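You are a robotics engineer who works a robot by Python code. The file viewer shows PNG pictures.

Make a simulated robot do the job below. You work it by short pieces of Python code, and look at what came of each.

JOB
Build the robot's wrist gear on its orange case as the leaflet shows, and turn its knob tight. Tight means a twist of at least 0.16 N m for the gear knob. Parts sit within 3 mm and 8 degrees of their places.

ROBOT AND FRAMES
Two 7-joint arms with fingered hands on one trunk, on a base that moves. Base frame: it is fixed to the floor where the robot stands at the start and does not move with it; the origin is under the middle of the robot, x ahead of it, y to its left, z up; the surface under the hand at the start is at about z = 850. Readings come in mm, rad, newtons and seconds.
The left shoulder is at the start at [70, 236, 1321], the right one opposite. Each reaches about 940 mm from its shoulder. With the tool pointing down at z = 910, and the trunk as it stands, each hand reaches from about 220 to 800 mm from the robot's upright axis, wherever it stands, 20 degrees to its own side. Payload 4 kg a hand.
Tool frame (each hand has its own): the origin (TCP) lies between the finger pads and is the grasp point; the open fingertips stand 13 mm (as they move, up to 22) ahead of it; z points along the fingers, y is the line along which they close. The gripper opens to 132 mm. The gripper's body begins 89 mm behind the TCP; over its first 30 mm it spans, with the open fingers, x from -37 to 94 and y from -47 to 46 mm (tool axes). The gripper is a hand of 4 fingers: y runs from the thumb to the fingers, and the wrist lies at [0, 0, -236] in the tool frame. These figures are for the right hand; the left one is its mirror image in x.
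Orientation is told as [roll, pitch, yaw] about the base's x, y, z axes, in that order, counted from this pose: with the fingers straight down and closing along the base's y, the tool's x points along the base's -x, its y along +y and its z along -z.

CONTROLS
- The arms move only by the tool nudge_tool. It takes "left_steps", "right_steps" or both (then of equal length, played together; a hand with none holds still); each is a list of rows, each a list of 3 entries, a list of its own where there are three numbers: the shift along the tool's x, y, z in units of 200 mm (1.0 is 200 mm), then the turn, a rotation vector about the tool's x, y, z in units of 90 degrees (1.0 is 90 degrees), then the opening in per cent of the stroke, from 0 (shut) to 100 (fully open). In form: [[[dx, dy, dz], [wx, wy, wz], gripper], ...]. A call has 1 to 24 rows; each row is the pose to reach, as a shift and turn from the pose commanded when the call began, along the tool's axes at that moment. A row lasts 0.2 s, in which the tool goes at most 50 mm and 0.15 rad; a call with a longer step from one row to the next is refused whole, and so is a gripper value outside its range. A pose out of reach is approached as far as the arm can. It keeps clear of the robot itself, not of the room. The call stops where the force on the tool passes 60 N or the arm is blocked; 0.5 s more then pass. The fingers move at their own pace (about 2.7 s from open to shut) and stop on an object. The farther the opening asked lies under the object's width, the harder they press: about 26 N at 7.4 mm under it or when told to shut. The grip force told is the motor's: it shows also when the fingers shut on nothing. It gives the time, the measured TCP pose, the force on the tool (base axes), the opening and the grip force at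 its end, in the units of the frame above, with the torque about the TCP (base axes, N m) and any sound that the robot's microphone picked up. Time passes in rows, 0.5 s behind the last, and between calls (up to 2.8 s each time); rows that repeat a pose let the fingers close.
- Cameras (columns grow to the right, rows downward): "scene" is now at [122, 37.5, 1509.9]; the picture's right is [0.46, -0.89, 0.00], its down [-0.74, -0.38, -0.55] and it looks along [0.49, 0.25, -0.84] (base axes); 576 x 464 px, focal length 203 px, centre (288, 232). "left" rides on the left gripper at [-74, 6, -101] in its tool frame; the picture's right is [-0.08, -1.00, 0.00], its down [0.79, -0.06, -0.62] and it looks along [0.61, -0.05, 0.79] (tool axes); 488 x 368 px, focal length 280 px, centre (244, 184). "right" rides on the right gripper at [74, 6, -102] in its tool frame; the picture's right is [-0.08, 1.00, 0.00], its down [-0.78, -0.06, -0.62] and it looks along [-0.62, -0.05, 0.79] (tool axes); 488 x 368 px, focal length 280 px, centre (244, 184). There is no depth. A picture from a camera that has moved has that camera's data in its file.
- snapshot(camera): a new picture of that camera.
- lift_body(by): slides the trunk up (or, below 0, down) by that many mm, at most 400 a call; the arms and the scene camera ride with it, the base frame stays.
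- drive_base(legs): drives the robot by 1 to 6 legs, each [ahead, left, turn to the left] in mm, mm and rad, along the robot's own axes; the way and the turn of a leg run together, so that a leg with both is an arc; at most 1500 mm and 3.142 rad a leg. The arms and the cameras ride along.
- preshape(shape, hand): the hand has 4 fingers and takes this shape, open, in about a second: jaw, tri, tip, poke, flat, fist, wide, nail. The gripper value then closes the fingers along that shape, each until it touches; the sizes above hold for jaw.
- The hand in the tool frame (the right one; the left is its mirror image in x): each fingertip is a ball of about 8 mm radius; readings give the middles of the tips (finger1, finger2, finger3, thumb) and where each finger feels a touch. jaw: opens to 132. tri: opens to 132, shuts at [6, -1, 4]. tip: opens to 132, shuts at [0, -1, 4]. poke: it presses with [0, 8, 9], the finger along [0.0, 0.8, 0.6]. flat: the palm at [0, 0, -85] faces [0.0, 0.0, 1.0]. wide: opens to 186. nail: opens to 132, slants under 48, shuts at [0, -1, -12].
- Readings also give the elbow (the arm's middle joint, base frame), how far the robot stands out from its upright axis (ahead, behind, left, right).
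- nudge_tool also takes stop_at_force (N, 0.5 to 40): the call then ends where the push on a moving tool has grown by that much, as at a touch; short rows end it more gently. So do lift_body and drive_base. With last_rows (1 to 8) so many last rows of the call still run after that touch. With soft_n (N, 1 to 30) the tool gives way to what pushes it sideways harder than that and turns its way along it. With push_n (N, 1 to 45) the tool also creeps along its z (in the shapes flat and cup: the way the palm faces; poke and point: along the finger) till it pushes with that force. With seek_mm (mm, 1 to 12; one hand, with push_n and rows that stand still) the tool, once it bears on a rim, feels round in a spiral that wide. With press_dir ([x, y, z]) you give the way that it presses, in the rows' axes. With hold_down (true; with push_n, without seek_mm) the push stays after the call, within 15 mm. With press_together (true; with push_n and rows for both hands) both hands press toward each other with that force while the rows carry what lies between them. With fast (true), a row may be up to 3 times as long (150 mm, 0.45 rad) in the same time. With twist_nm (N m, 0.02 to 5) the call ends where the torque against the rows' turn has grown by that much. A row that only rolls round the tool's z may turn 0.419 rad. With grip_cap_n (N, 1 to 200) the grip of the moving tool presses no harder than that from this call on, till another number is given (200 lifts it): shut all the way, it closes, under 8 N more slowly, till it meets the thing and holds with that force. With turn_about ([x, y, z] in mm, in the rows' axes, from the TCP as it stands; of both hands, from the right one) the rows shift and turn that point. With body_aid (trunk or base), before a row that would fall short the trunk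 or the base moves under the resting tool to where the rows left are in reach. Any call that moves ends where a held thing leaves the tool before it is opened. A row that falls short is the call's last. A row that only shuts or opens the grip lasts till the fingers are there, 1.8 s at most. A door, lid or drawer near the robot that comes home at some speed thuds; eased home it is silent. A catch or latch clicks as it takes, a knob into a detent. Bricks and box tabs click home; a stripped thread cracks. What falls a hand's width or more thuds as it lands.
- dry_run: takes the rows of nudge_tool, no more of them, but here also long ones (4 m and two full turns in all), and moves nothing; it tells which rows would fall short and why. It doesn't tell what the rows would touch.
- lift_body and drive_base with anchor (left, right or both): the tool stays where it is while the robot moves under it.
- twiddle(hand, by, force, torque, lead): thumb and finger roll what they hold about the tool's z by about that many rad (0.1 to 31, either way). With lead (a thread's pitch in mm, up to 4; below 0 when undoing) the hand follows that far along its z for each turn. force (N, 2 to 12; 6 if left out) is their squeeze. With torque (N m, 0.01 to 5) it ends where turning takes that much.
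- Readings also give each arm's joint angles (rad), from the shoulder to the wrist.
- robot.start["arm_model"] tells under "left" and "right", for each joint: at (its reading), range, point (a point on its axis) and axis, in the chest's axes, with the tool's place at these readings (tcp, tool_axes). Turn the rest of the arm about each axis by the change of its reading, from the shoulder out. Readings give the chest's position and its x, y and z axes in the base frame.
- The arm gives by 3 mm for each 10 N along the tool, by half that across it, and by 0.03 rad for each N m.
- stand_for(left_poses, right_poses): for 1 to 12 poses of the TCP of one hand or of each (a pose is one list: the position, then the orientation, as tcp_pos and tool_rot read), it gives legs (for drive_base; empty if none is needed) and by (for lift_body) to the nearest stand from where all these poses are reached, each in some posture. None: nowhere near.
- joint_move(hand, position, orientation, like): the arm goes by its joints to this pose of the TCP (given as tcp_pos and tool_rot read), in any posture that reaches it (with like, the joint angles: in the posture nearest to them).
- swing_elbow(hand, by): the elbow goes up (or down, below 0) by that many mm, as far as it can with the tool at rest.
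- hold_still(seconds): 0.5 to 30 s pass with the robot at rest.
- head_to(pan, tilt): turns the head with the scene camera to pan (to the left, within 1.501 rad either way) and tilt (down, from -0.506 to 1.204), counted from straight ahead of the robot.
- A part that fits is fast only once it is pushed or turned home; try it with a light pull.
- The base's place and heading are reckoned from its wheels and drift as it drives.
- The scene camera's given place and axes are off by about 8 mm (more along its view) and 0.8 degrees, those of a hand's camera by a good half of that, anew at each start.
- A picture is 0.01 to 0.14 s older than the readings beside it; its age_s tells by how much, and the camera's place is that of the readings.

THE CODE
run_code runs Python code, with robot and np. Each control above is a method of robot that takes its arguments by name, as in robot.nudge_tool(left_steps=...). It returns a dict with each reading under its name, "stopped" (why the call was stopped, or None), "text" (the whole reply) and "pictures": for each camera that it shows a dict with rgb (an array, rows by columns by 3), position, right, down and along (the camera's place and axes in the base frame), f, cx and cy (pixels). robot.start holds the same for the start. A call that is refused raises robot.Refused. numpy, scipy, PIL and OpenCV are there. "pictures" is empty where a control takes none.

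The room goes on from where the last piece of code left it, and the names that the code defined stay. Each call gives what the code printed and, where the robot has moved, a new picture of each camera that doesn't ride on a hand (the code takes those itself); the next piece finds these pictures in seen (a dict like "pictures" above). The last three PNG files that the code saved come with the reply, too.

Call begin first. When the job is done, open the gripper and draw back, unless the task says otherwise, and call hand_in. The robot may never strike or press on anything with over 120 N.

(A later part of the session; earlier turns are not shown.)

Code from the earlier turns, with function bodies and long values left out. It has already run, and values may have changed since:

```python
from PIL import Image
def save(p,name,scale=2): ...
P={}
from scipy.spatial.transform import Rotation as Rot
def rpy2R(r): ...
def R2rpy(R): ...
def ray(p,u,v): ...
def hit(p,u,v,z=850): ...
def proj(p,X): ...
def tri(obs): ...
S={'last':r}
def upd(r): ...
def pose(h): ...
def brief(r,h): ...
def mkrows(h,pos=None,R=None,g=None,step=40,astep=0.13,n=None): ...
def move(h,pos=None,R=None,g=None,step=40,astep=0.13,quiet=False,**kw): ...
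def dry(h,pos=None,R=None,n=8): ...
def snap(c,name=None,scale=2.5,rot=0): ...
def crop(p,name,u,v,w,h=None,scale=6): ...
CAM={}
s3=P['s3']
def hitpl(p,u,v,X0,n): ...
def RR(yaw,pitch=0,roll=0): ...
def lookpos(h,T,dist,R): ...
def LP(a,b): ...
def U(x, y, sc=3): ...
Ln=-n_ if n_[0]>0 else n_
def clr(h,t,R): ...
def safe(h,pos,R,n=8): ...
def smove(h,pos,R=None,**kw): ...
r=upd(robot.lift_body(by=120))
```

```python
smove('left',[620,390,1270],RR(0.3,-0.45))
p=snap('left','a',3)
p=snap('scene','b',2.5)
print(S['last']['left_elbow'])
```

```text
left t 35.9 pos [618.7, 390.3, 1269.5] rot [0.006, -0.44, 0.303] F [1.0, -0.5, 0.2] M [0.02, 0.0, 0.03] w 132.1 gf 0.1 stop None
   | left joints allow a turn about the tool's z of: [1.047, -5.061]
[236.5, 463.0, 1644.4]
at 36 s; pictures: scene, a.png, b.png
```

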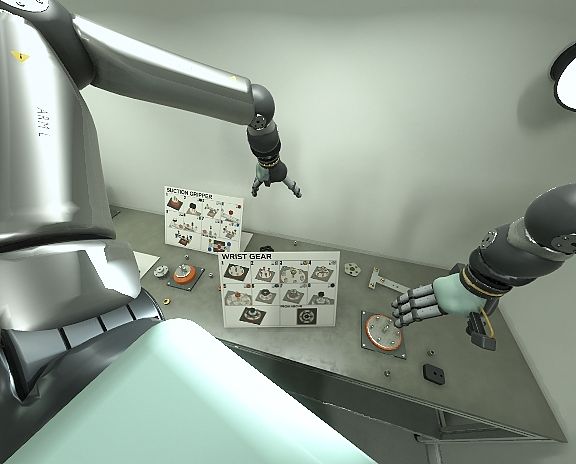

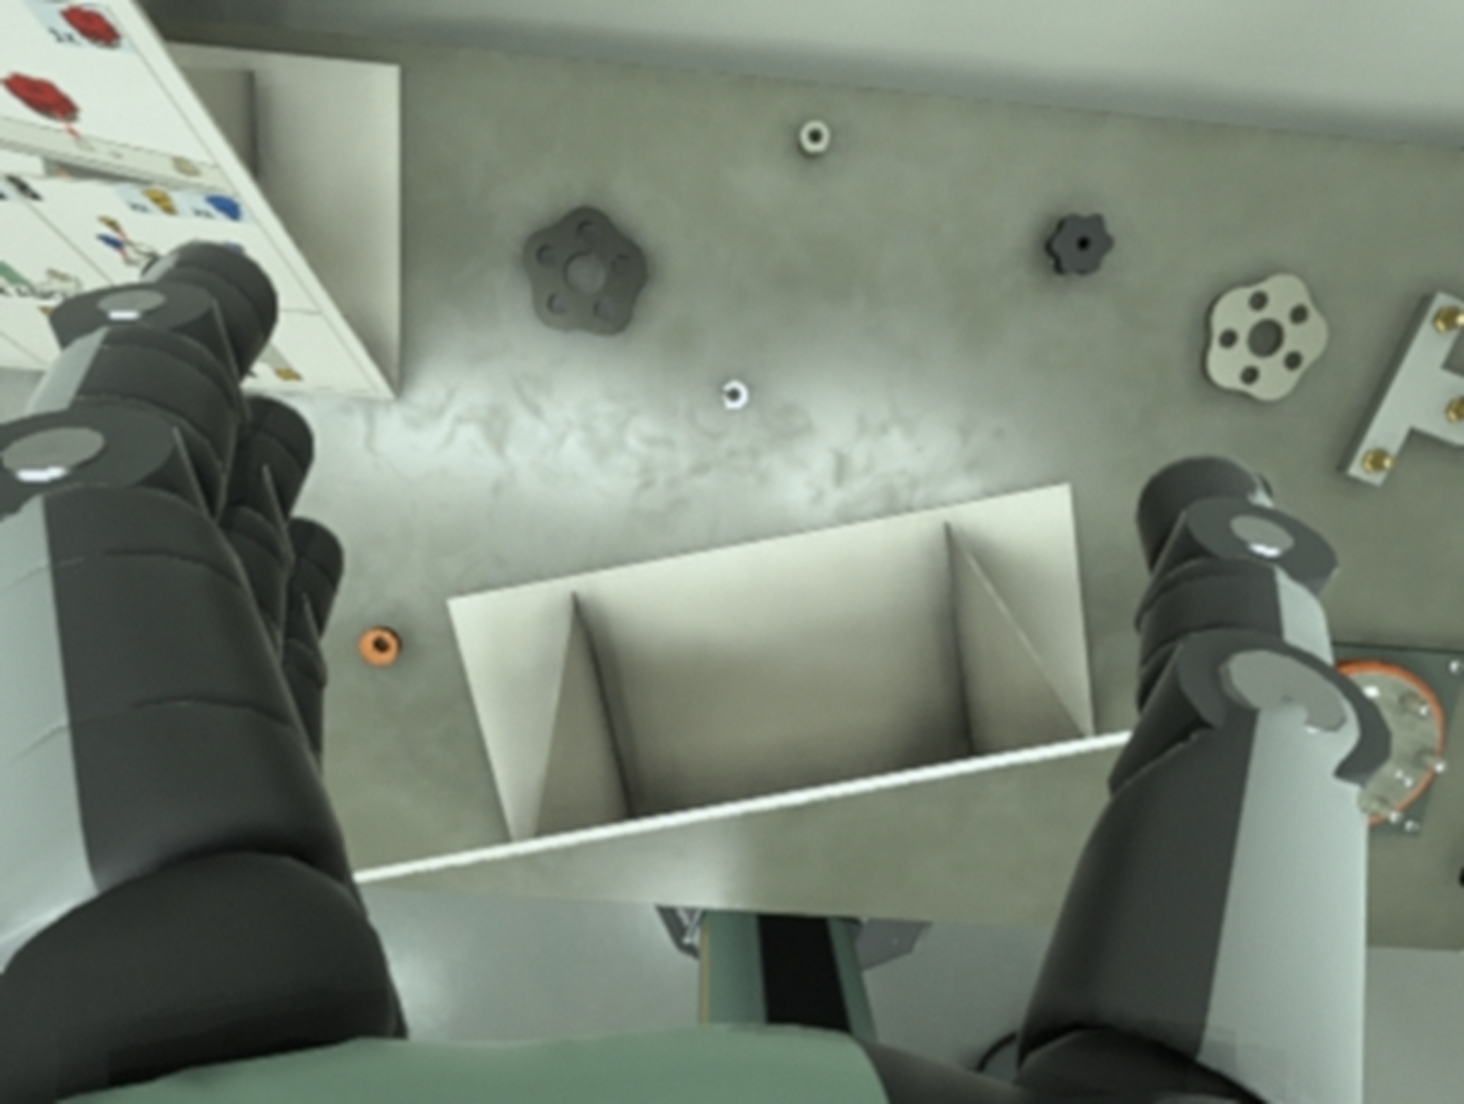

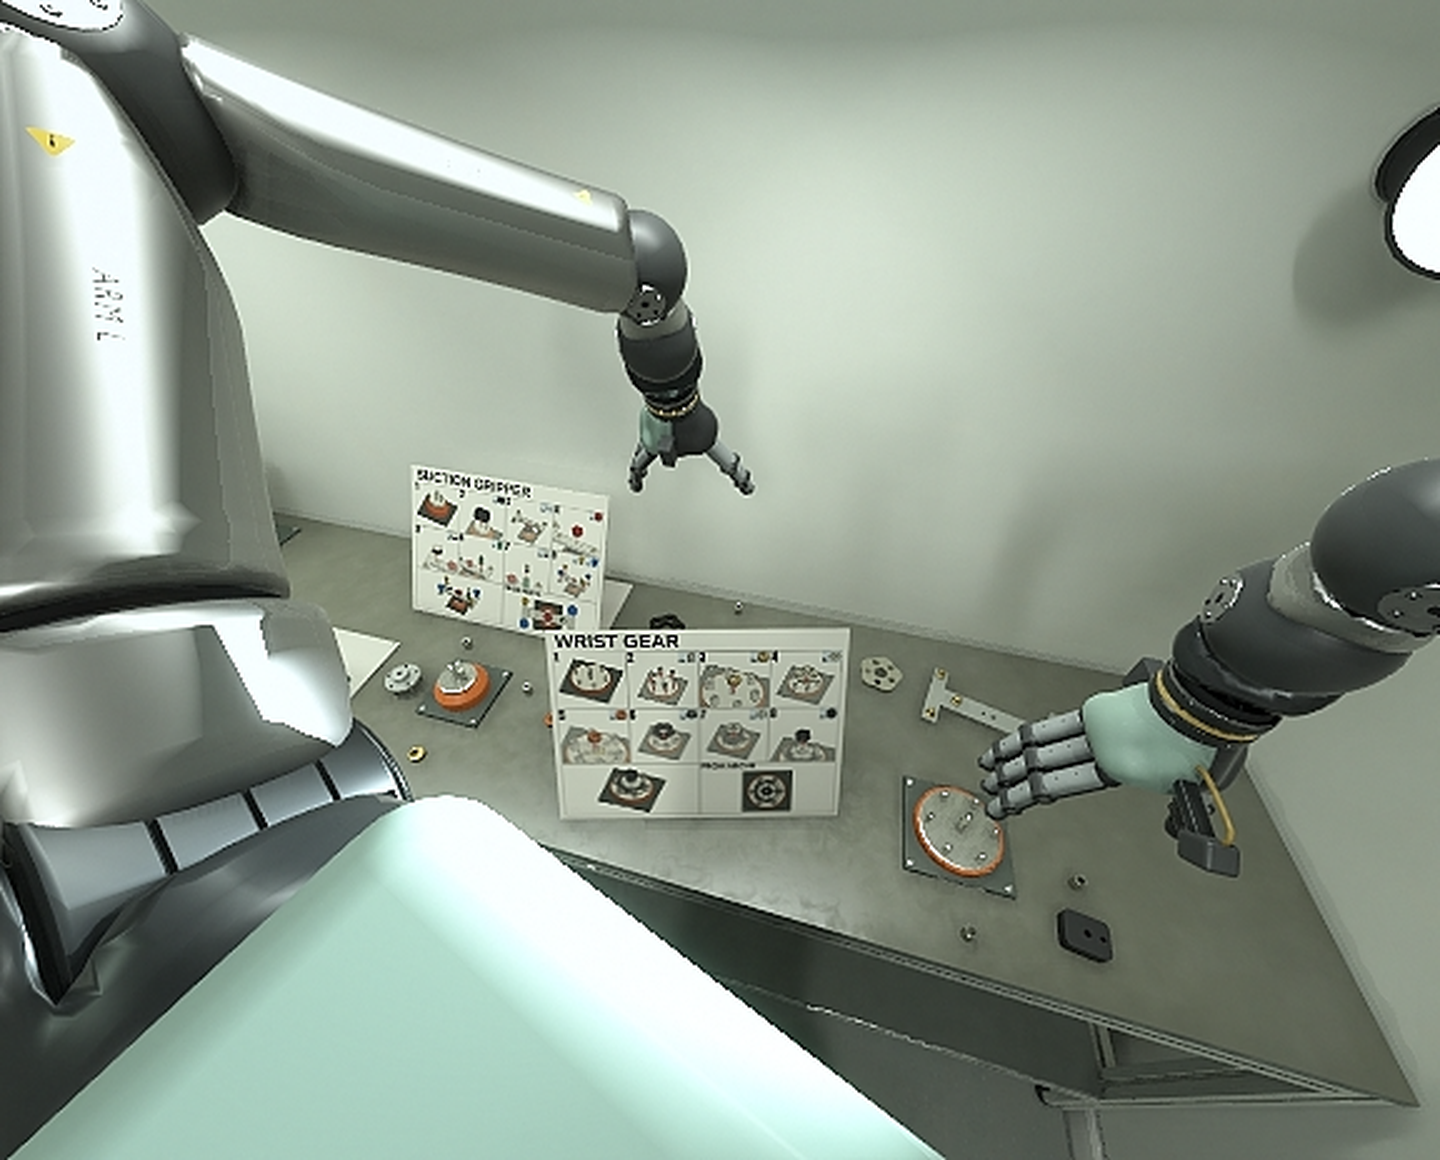

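```python
P['top']=P['a'];P['sb']=P['b']
TH=0.298
Ub=np.array([np.cos(TH),np.sin(TH),0]);Vb=np.array([-np.sin(TH),np.cos(TH),0])
def uv(X): return np.array([X@Ub,X@Vb,X[2]])
def fuv(u,v,z): return u*Ub+v*Vb+np.array([0,0,z])
for n,(x,y,z) in dict(bdisc=(585,270,860),r3=(814,137,870),r4=(735,394,870),knob=(1080,243,880),wdisc=(1265,338,860),ocam=(380,646,860),wall1=(400,60,850),wall2=(1400,140,850),stand1=(450,600,850),stand2=(1068,485,850),st3=(400,66,850),st4=(395,398,850),topL=(360,878,1110),topR=(1130,737,1110),Hbar=(1360,475,860)).items():
    X=hit(P['top'],x/3,y/3,z); print(n,X,uv(X))
for n,(x,y,z) in dict(r5=(527,687,865),r6=(467,642,865),flange=(403,678,875),brass=(416,753,860),case2=(465,700,850),r1=(968,933,865),r2=(1077,881,865),case=(958,833,875),blk=(1085,935,865),ocam=(549,719,860),r3=(738,607,865),wdisc=(880,673,860),e1=(545,850,850),e2=(1418,1105,850)).items():
    X=hit(P['sb'],x/2.5,y/2.5,z); print(n,X,uv(X))
```

```text
bdisc [661.61 490.72 860.  ] [776.53 274.84 860.  ]
r3 [778.33 391.15 870.  ] [858.87 145.39 870.  ]
r4 [626.51 380.25 870.  ] [710.54 179.54 870.  ]
knob [780.96 224.72 880.  ] [812.52 -14.48 880.  ]
wdisc [779.27  83.47 860.  ] [ 769.43 -149.01  860.  ]
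ocam [388.69 538.13 860.  ] [529.56 400.29 860.  ]
wall1 [732.2  629.61 850.  ] [884.79 386.88 850.  ]
wall2 [915.07  58.01 850.  ] [ 891.77 -213.22  850.  ]
stand1 [431.44 506.66 850.  ] [561.18 357.65 850.  ]
stand2 [651.15 153.47 850.  ] [667.51 -44.48 850.  ]
st3 [729.17 628.71 850.  ] [881.63 386.91 850.  ]
st4 [545.67 577.8  850.  ] [691.27 392.12 850.  ]
topL [ 415.9   456.14 1110.  ] [ 531.5   313.93 1110.  ]
topR [ 569.84  209.47 1110.  ] [ 606.23   32.92 1110.  ]
Hbar [726.42 -18.34 860.  ] [ 689.01 -230.82  860.  ]
r5 [415.72 638.57 865.  ] [584.88 488.37 865.  ]
r6 [429.31 822.49 865.  ] [651.88 660.19 865.  ]
flange [306.7  842.22 875.  ] [540.46 715.06 875.  ]
brass [227.94 700.97 860.  ] [423.71 603.15 860.  ]
case2 [341.47 725.69 850.  ] [539.49 593.45 850.  ]
r1 [ 443.81 -137.86  865.  ] [ 383.77 -262.09  865.  ]
r2 [ 584.8 -253.   865. ] [ 484.74 -413.55  865.  ]
case [559.01 -96.46 875.  ] [ 506.05 -256.34  875.  ]
blk [ 520.25 -267.12  865.  ] [ 418.89 -408.1   865.  ]
ocam [390.06 558.31 860.  ] [536.8  419.18 860.  ]
r3 [794.72 408.15 865.  ] [879.53 156.83 865.  ]
wdisc [788.96  93.76 860.  ] [ 781.71 -142.01  860.  ]
e1 [232.39 410.6  850.  ] [342.7  324.27 850.  ]
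e2 [ 541.9  -594.66  850.  ] [ 343.42 -727.56  850.  ]
at 36 s; pictures: none, as the robot has not moved
```

```python
smove('left',[350,500,1290],RR(0.2,0))
for tgt,R_ in [([120,560,1250],RR(0.0,0.0)),([120,560,1250],RR(-0.5,0.0)),([150,560,1250],RR(0.2,0.0)),([100,560,1200],RR(-1.0,0.0))]:
    print(tgt,safe('left',tgt,R_))
print(S['last']['stands out'],S['last']['robot x, y, heading'])
```

```text
left t 38.1 pos [351.9, 503.8, 1286.0] rot [-0.006, -0.011, 0.2] F [0.2, -0.2, -0.4] M [-0.04, 0.01, -0.01] w 132.1 gf 0.0 stop None
   | left joints allow a turn about the tool's z of: [0.524, -5.411]
left hand would fall short: row 7, 8 (row 7: joint 2, 7 at its end (1 is at the shoulder); short by 11.0 mm and 0.017 rad; another posture of the arm reaches the last pose; with body_aid the robot looks for a place from which the rows are in reach)
left fingertips at the last pose, as now bent (base frame): [[143.0, 634.0, 1246.0], [120.0, 634.0, 1247.0], [97.0, 634.0, 1247.0], [120.0, 484.0, 1247.0]]
[120, 560, 1250] False
left hand would fall short: row 5, 6, 7, 8 (row 5: joint 2, 7 at its end (1 is at the shoulder); short by 20.0 mm and 0.052 rad; another posture of the arm reaches the last pose; with body_aid the robot looks for a place from which the rows are in reach)
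left fingertips at the last pose, as now bent (base frame): [[176.0, 614.0, 1246.0], [156.0, 625.0, 1246.0], [136.0, 636.0, 1246.0], [83.0, 493.0, 1247.0]]
[120, 560, 1250] False
[150, 560, 1250] True
left hand would fall short: row 4, 5, 6, 7, 8 (row 4: joint 2, 7 at its end (1 is at the shoulder); short by 29.0 mm and 0.14 rad; another posture of the arm reaches the last pose; with body_aid the robot looks for a place from which the rows are in reach)
left fingertips at the last pose, as now bent (base frame): [[175.0, 580.0, 1196.0], [163.0, 600.0, 1196.0], [150.0, 619.0, 1196.0], [36.0, 519.0, 1197.0]]
[100, 560, 1200] False
[493.0, 288.0, 592.0, 461.0] [-0.5, 0.1, 0.003]
at 38 s; pictures: scene
```

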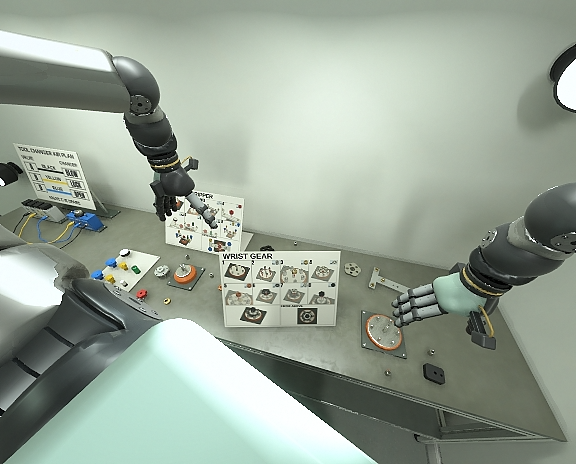

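```python
smove('left',[150,560,1250],RR(0.2,0))
upd(robot.head_to(pan=0.0,tilt=0.9)); p=snap('scene','a',2.5)
for z in [150,250,350]:
    print(z,[hit(s3,x/2.5,y/2.5,z) for x,y in [(660,1022),(770,1022),(598,1100),(835,1100)]])
print([uv(hit(s3,x/2.5,y/2.5,0)) for x,y in [(935,895)]])
pl=P['left']
for z in [150,250,350]:
    print(z,[hit(pl,x/2.5,y/2.5,z) for x,y in [(655,285),(657,320),(740,410),(1040,205),(975,355)]])
```

```text
left t 40.5 pos [148.9, 561.9, 1251.5] rot [0.0, 0.0, 0.197] F [0.1, 0.4, 0.8] M [-0.02, -0.01, 0.03] w 132.1 gf 0.0 stop None
   | left joints allow a turn about the tool's z of: [0.0, -5.934]
150 [array([287.34, 124.03, 150.  ]), array([ 287.58, -102.58,  150.  ]), array([174.93, 231.91, 150.  ]), array([ 175.36, -218.06,  150.  ])]
250 [array([277.01, 115.25, 250.  ]), array([277.24, -94.94, 250.  ]), array([172.75, 215.31, 250.  ]), array([ 173.14, -202.06,  250.  ])]
350 [array([266.68, 106.46, 350.  ]), array([266.89, -87.31, 350.  ]), array([170.57, 198.71, 350.  ]), array([ 170.93, -186.05,  350.  ])]
[array([ 367.15, -709.07,    0.  ])]
150 [array([-63.76, 268.75, 150.  ]), array([-123.56,  258.44,  150.  ]), array([-287.01,   90.27,  150.  ]), array([ 103.35, -277.45,  150.  ]), array([-146.3 , -282.19,  150.  ])]
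250 [array([-19.67, 278.98, 250.  ]), array([-73.69, 269.66, 250.  ]), array([-221.33,  117.75,  250.  ]), array([ 131.29, -214.41,  250.  ]), array([ -94.23, -218.69,  250.  ])]
350 [array([ 24.43, 289.2 , 350.  ]), array([-23.81, 280.89, 350.  ]), array([-155.65,  145.24,  350.  ]), array([ 159.22, -151.36,  350.  ]), array([ -42.16, -155.18,  350.  ])]
at 42 s; pictures: scene, a.png
```

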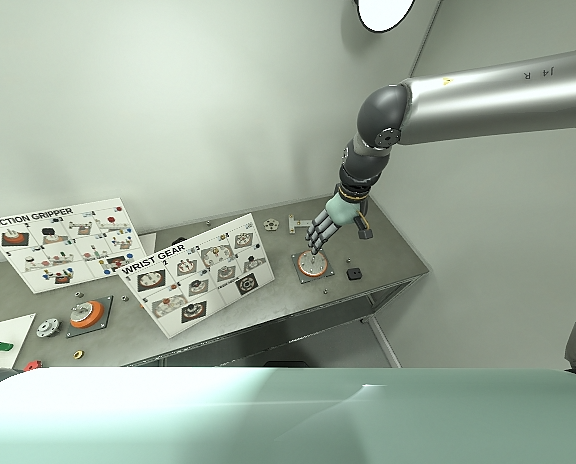

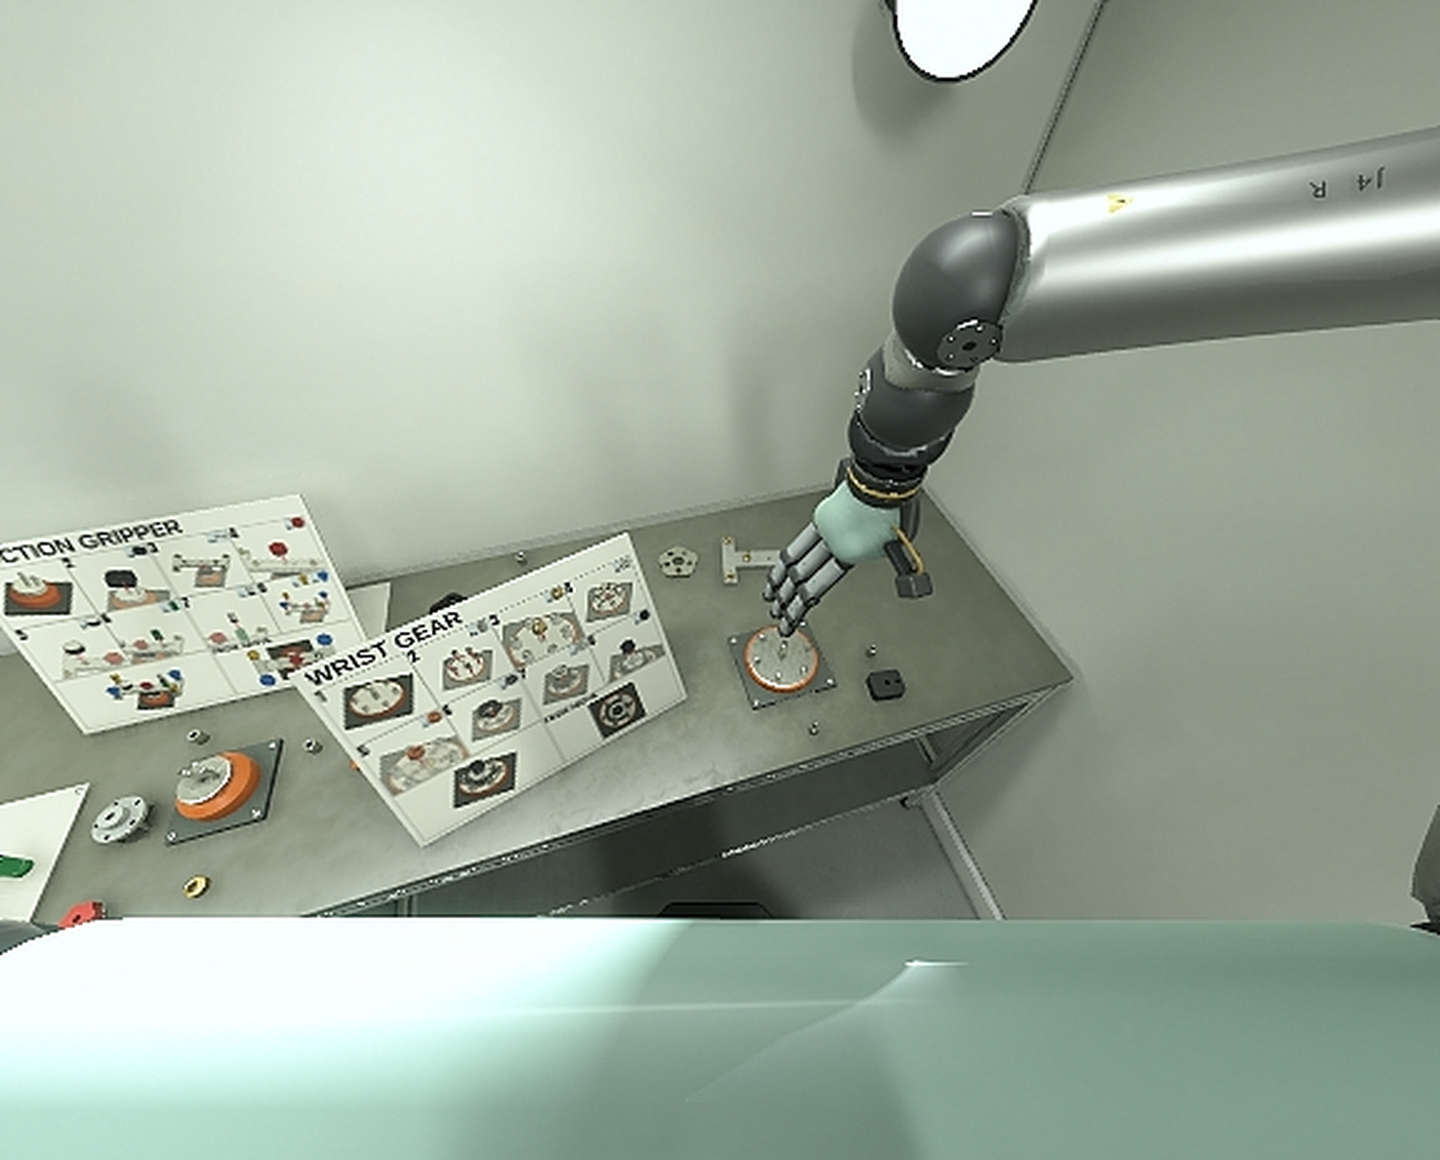

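```python
r=upd(robot.drive_base(legs=[[0,0,0.295]])); print(r['robot x, y, heading'],r['stopped'])
smove('right',fuv(450,-260,1200),RR(TH))
r=upd(robot.lift_body(by=-120)); brief(r,'right')
upd(robot.head_to(pan=-0.3,tilt=0.8))
r=upd(robot.preshape(shape='tri',hand='right')); print(r['right_fingertips'],r['right_width'])
snap('right','a',2,180)
for g in [40,20,12]:
    r=move('right',g=g,quiet=True); r=move('right',g=g,quiet=True); print(g,r['right_fingertips'],r['right_width'])
    if g==20: snap('right','b',2,180)
r=upd(robot.preshape(shape='tip',hand='right')); print(r['right_fingertips'],r['right_width'])
for g in [40,20,12]:
    r=move('right',g=g,quiet=True); r=move('right',g=g,quiet=True); print(g,r['right_fingertips'],r['right_width'])
    if g==20: snap('right','c',2,180)
```

```text
[-2.7, 0.5, 0.291] None
right t 44.7 pos [505.8, -116.9, 1198.6] rot [0.002, -0.001, 0.295] F [-0.6, 0.3, -0.6] M [-0.03, 0.01, 0.01] w 132.0 gf 0.0 stop None
   | right joints allow a turn about the tool's z of: [1.745, -4.189]
right t 46.7 pos [506.7, -117.0, 1079.5] rot [0.001, 0.0, 0.298] F [0.7, 0.2, 0.6] M [0.0, -0.04, -0.02] w 132.0 gf 0.1 stop None
[[22.9, 74.2, 5.1], [-0.5, 73.7, 5.5], [-22.6, 101.1, -11.6], [-0.3, -75.6, 4.2]] 132.1
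40 [[23.0, 34.3, 5.0], [0.0, 33.9, 4.6], [-23.5, 98.9, -8.7], [0.0, -36.9, 3.5]] 53.1
20 [[24.0, 20.8, 5.2], [0.4, 20.8, 5.4], [-23.0, 101.0, -10.0], [0.2, -22.0, 3.7]] 26.2
12 [[23.1, 15.6, 4.8], [-0.3, 15.9, 5.5], [-23.0, 97.8, -8.1], [0.1, -17.2, 3.5]] 15.4
[[22.6, 94.4, -5.1], [1.1, 72.6, 5.8], [-22.8, 100.7, -10.2], [0.3, -71.3, 5.3]] 131.4
40 [[22.9, 102.6, -12.9], [-0.2, 34.0, 5.0], [-23.9, 99.8, -9.2], [-0.1, -36.8, 3.1]] 53.6
20 [[23.5, 102.3, -11.3], [0.1, 20.8, 5.6], [-23.0, 101.2, -10.3], [0.5, -22.3, 3.8]] 25.6
12 [[23.0, 102.0, -12.2], [0.0, 16.6, 5.0], [-22.4, 100.5, -9.8], [-0.2, -18.4, 4.2]] 14.8
at 63 s; pictures: scene, a.png, b.png, c.png
```

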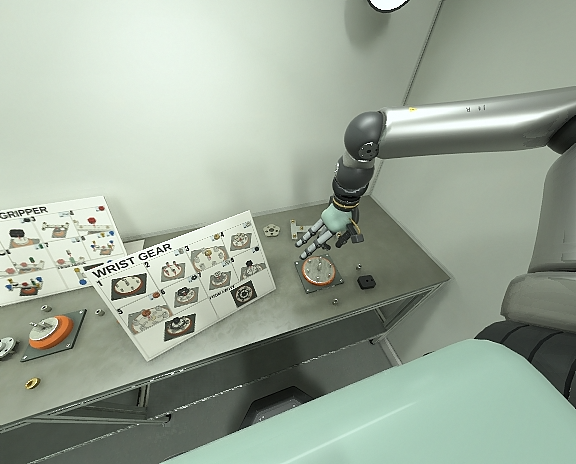

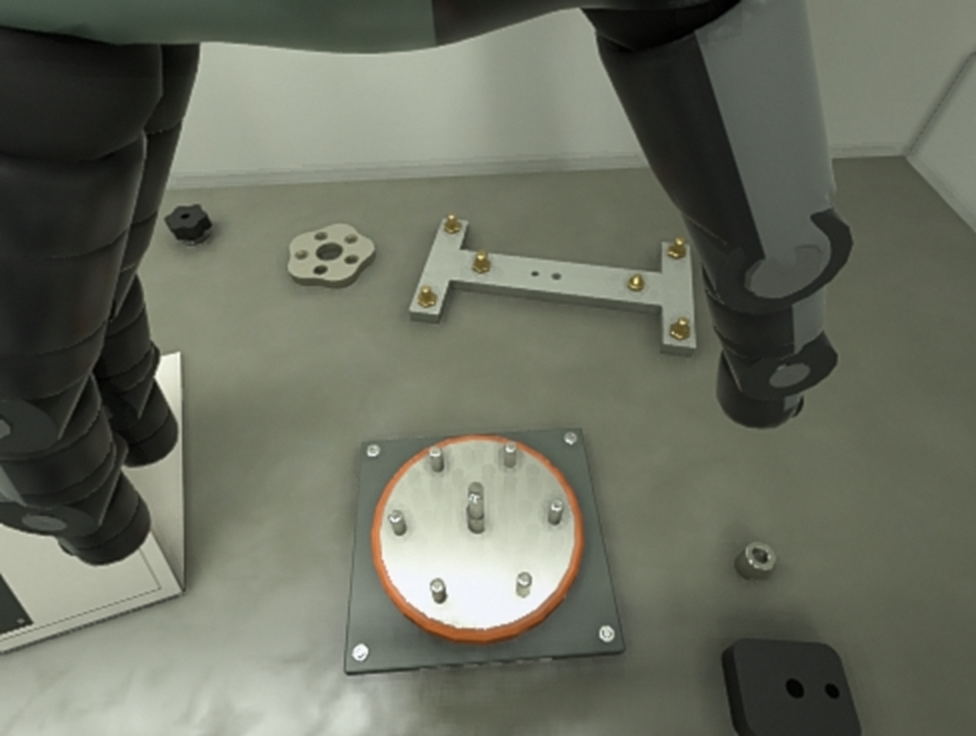

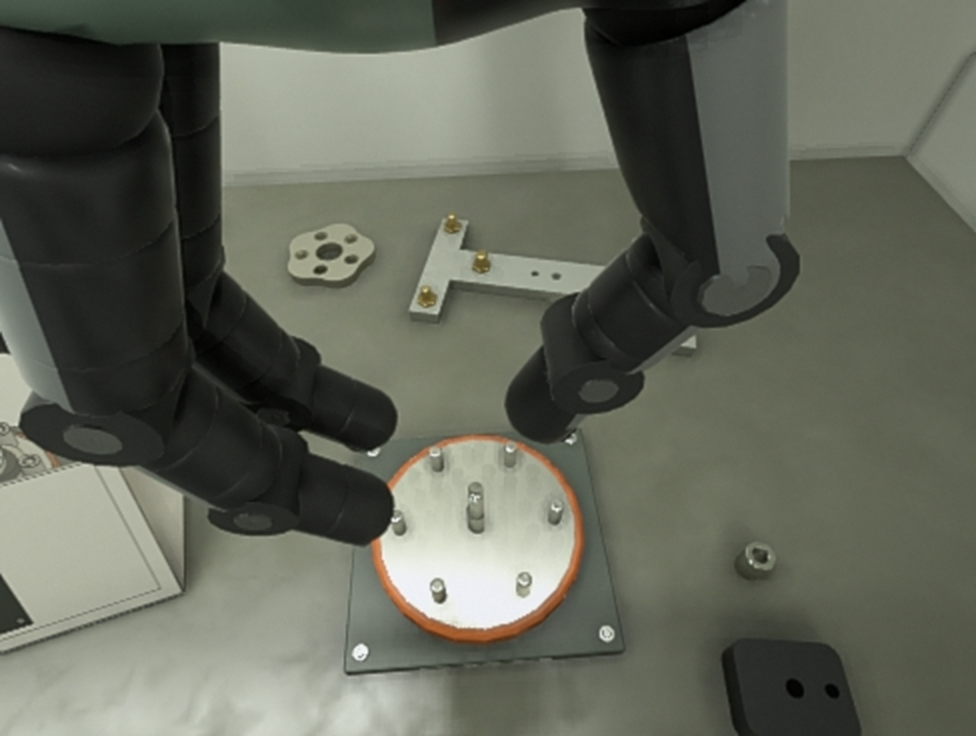

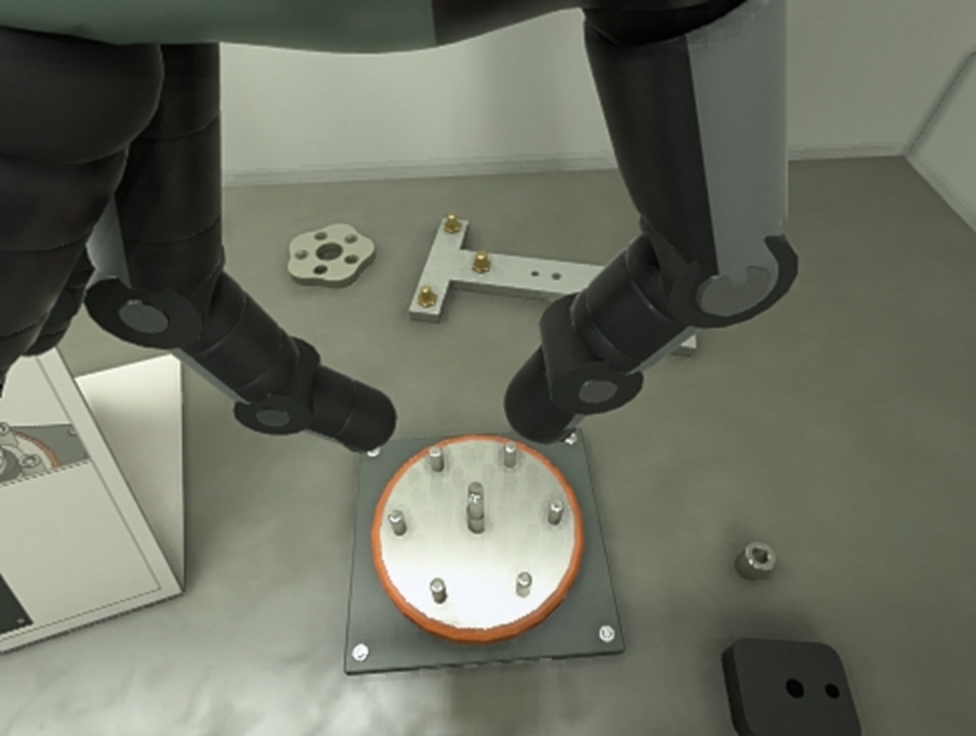

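```python
def box(x,y,z,n=4):
    return np.array([[a,b,c] for a in np.linspace(*x,n) for b in np.linspace(*y,n) for c in np.linspace(*z,n)])
def handpts(open_=True):
    Pn=[box((-45,45),(-50,50),(-170,-85)),box((50,96),(-15,28),(-150,-80),3),box((-42,42),(-42,42),(-290,-170)),box((-62,-40),(-25,25),(-160,-90),2),
        box((-33,33),(45,111),(-30,-2)),box((-33,33),(40,85),(-90,-30))]
    if open_: Pn+=[box((-10,10),(60,85),(-30,13),2),box((-12,12),(-88,-60),(-90,13),3)]
    else: Pn+=[box((-12,12),(-68,-35),(-90,-20),3)]
    return np.vstack(Pn)
OFF=np.zeros(3)  # odometry drift: reading minus first map
def rectdist(W,A,e1,l1,e2,l2):
    D=W-A; a=np.clip(D@e1,0,l1); b=np.clip(D@e2,0,l2)
    return np.linalg.norm(D-np.outer(a,e1)-np.outer(b,e2),axis=1).min()
Le=np.array([0.527,-0.85,0]); Lup=np.cross(Ln,Le); Lup*=np.sign(Lup[2]); LBR=np.array([483,62,851.])
SBR=fuv(691,392,851); Se=np.array([0.,0,0])
def clearance(pos,R,open_=True):
    W=np.array(pos)+handpts(open_)@R.T-OFF
    d=dict(leaf=rectdist(W,LBR,-Le,425,Lup,305),leaf2=rectdist(W,SBR,Vb,440,Ub*0.53+np.array([0,0,0.85]),305),wall=886-(W@Ub).max(),rwall=(W@Vb).min()+725,table=W[:,2].min()-850)
    return {k:round(float(v)) for k,v in d.items()}
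print(Lup)
CC=fuv(506,-256,880)
move('right',g=100,quiet=True)
cal=[]
for yaw,pit,rol,d in [(0,0,0,230),(0,0.35,0,230),(0.7,0.2,0,220),(1.4,0.1,0,230),(1.4,0.45,0,230),(0.5,0,0.25,280),(-0.6,0.1,0,220),(-1.3,0.1,0,220),(-1.3,0.45,0,240),(-0.3,0.55,0,260),(0,-0.2,0,210)]:
    R_=RR(TH+yaw,pit,rol); t=lookpos('right',CC,d,R_); print(yaw,pit,uv(t),clearance(t,R_),safe('right',t,R_))
```

```text
[0.45 0.28 0.85]
0 0 [ 438.22 -251.12  959.9 ] {'leaf': 95, 'leaf2': 586, 'wall': 386, 'rwall': 386, 'table': 97} True
0 0.35 [ 469.73 -251.12  978.3 ] {'leaf': 84, 'leaf2': 577, 'wall': 277, 'rwall': 386, 'table': 112} True
0.7 0.2 [ 467.92 -282.3   962.85] {'leaf': 146, 'leaf2': 638, 'wall': 315, 'rwall': 366, 'table': 98} True
1.4 0.1 [ 491.08 -313.77  966.27] {'leaf': 200, 'leaf2': 685, 'wall': 305, 'rwall': 322, 'table': 102} True
1.4 0.45 [ 496.72 -281.06  981.43] {'leaf': 134, 'leaf2': 601, 'wall': 294, 'rwall': 390, 'table': 115} True
0.5 0 [ 430.22 -323.01  997.27] {'leaf': 210, 'leaf2': 691, 'wall': 365, 'rwall': 283, 'table': 113} True
-0.6 0.1 [ 463.83 -221.8   957.84] {'leaf': 60, 'leaf2': 550, 'wall': 330, 'rwall': 419, 'table': 94} True
-1.3 0.1 [ 495.78 -202.68  957.84] {'leaf': 86, 'leaf2': 552, 'wall': 274, 'rwall': 441, 'table': 94} True
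-1.3 0.45 [ 503.56 -227.19  991.19] {'leaf': 116, 'leaf2': 583, 'wall': 264, 'rwall': 329, 'table': 124} True
-0.3 0.55 [ 489.25 -244.23 1013.31] {'leaf': 87, 'leaf2': 574, 'wall': 205, 'rwall': 380, 'table': 146} True
0 -0.2 [ 438.91 -252.06  931.9 ] {'leaf': 87, 'leaf2': 584, 'wall': 404, 'rwall': 385, 'table': 67} True
at 65 s; pictures: scene
```

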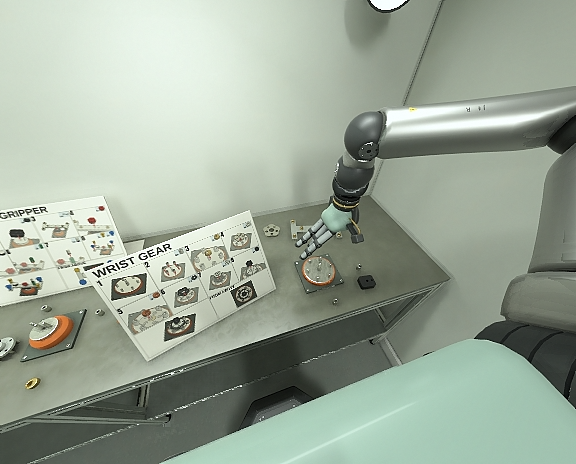

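```python
def shot(h='right',wait=0.5):
    r=upd(robot.hold_still(seconds=wait))
    r2=robot.snapshot(camera=h); p=dict(r2['pictures'][h])
    p['tcp'],p['R']=pose(h); p['q']=r[h+'_joint angles']; p['base']=r['robot x, y, heading']; p['tips']=r[h+'_fingertips']; p['w']=r[h+'_width']
    return p
def gmove(pos,R=None,open_=True,minclr=15,h='right',**kw):
    p0,Rc=pose(h)
    if R is None: R=Rc
    pos=np.array(pos,float); w=Rot.from_matrix(Rc.T@R).as_rotvec()
    for a in np.linspace(0.1,1,10):
        c=clearance(p0+(pos-p0)*a,Rc@Rot.from_rotvec(w*a).as_matrix(),open_)
        if min(c['leaf'],c['leaf2'],c['wall'],c['rwall'])<minclr or c['table']<-3: raise Exception(f'clearance {a} {c}')
    return smove(h,pos,R,**kw)
for yaw,pit,rol,d in [(0,0,0,230),(0,0.35,0,230),(0.7,0.2,0,220),(1.4,0.1,0,230),(1.4,0.45,0,230),(0.5,0,0.25,280),(-0.6,0.1,0,220),(-1.3,0.1,0,220),(-1.3,0.45,0,240),(-0.3,0.55,0,260),(0,-0.2,0,210)]:
    R_=RR(TH+yaw,pit,rol); t=lookpos('right',CC,d,R_)
    r=gmove(t,R_,quiet=True); p=shot(); cal.append(p)
    print(p['tcp']-t,p['R'].T@(p['position']-p['tcp']),Rot.from_matrix(CAM['right'][1].T@p['R'].T@np.stack([p['right'],p['down'],p['along']],1)).as_rotvec()*1000,uv(np.array(r['right_elbow'])))
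def sheet(ps,name,cols=3,scale=1,rot=True):
    ims=[np.ascontiguousarray(p['rgb'][::-1,::-1] if rot else p['rgb']) for p in ps]
    while len(ims)%cols: ims.append(np.zeros_like(ims[0]))
    im=np.vstack([np.hstack(ims[i:i+cols]) for i in range(0,len(ims),cols)])
    Image.fromarray(im).resize((int(im.shape[1]*scale),int(im.shape[0]*scale)),Image.LANCZOS).save(name+'.png')
sheet(cal,'a')
save(cal[0],'b.png',3)
```

```text
[3.76 0.18 3.4 ] [  74.34    6.6  -100.77] [4.03 0.35 4.52] [ 313.47 -476.65 1392.4 ]
[-4.05  1.33 -2.5 ] [  73.97    5.31 -101.56] [ 2.52 -1.18  0.05] [ 361.08 -407.79 1392.5 ]
[-0.98 -1.23 -1.05] [  73.23    6.4  -101.58] [2.9  0.09 2.91] [ 345.08 -425.16 1415.2 ]
[ 2.24 -1.25  1.33] [  73.01    7.13 -101.34] [ 3.8  -1.18  3.63] [ 317.27 -469.03 1404.2 ]
[-1.95  1.34  0.47] [  73.2     5.2  -103.38] [ 2.92 -1.6   2.01] [ 384.6  -340.43 1425.  ]
[ 0.7  -1.75 -1.17] [  72.87    5.59 -101.37] [ 2.02 -1.41  3.08] [ 233.89 -539.55 1380.9 ]
[ 0.29  1.64 -1.04] [  73.52    5.04 -101.41] [ 0.92 -1.64  5.04] [ 335.86 -455.17 1368.8 ]
[-0.84 -0.12 -0.64] [  74.49    6.5  -103.1 ] [0.03 0.86 3.9 ] [ 342.6 -444.8 1362.5]
[-0.87 -0.27  0.91] [  73.83    4.34 -102.2 ] [ 4.28 -1.65  2.12] [ 288.85 -504.02 1349.7 ]
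[ 0.8   1.82 -0.71] [  74.5     7.2  -102.76] [ 2.91 -1.74  3.03] [ 377.23 -371.22 1408.2 ]
[1.23 0.08 0.8 ] [  74.9     4.89 -102.6 ] [ 1.34 -3.    1.  ] [ 294.48 -497.59 1361.4 ]
at 90 s; pictures: scene, a.png, b.png
```

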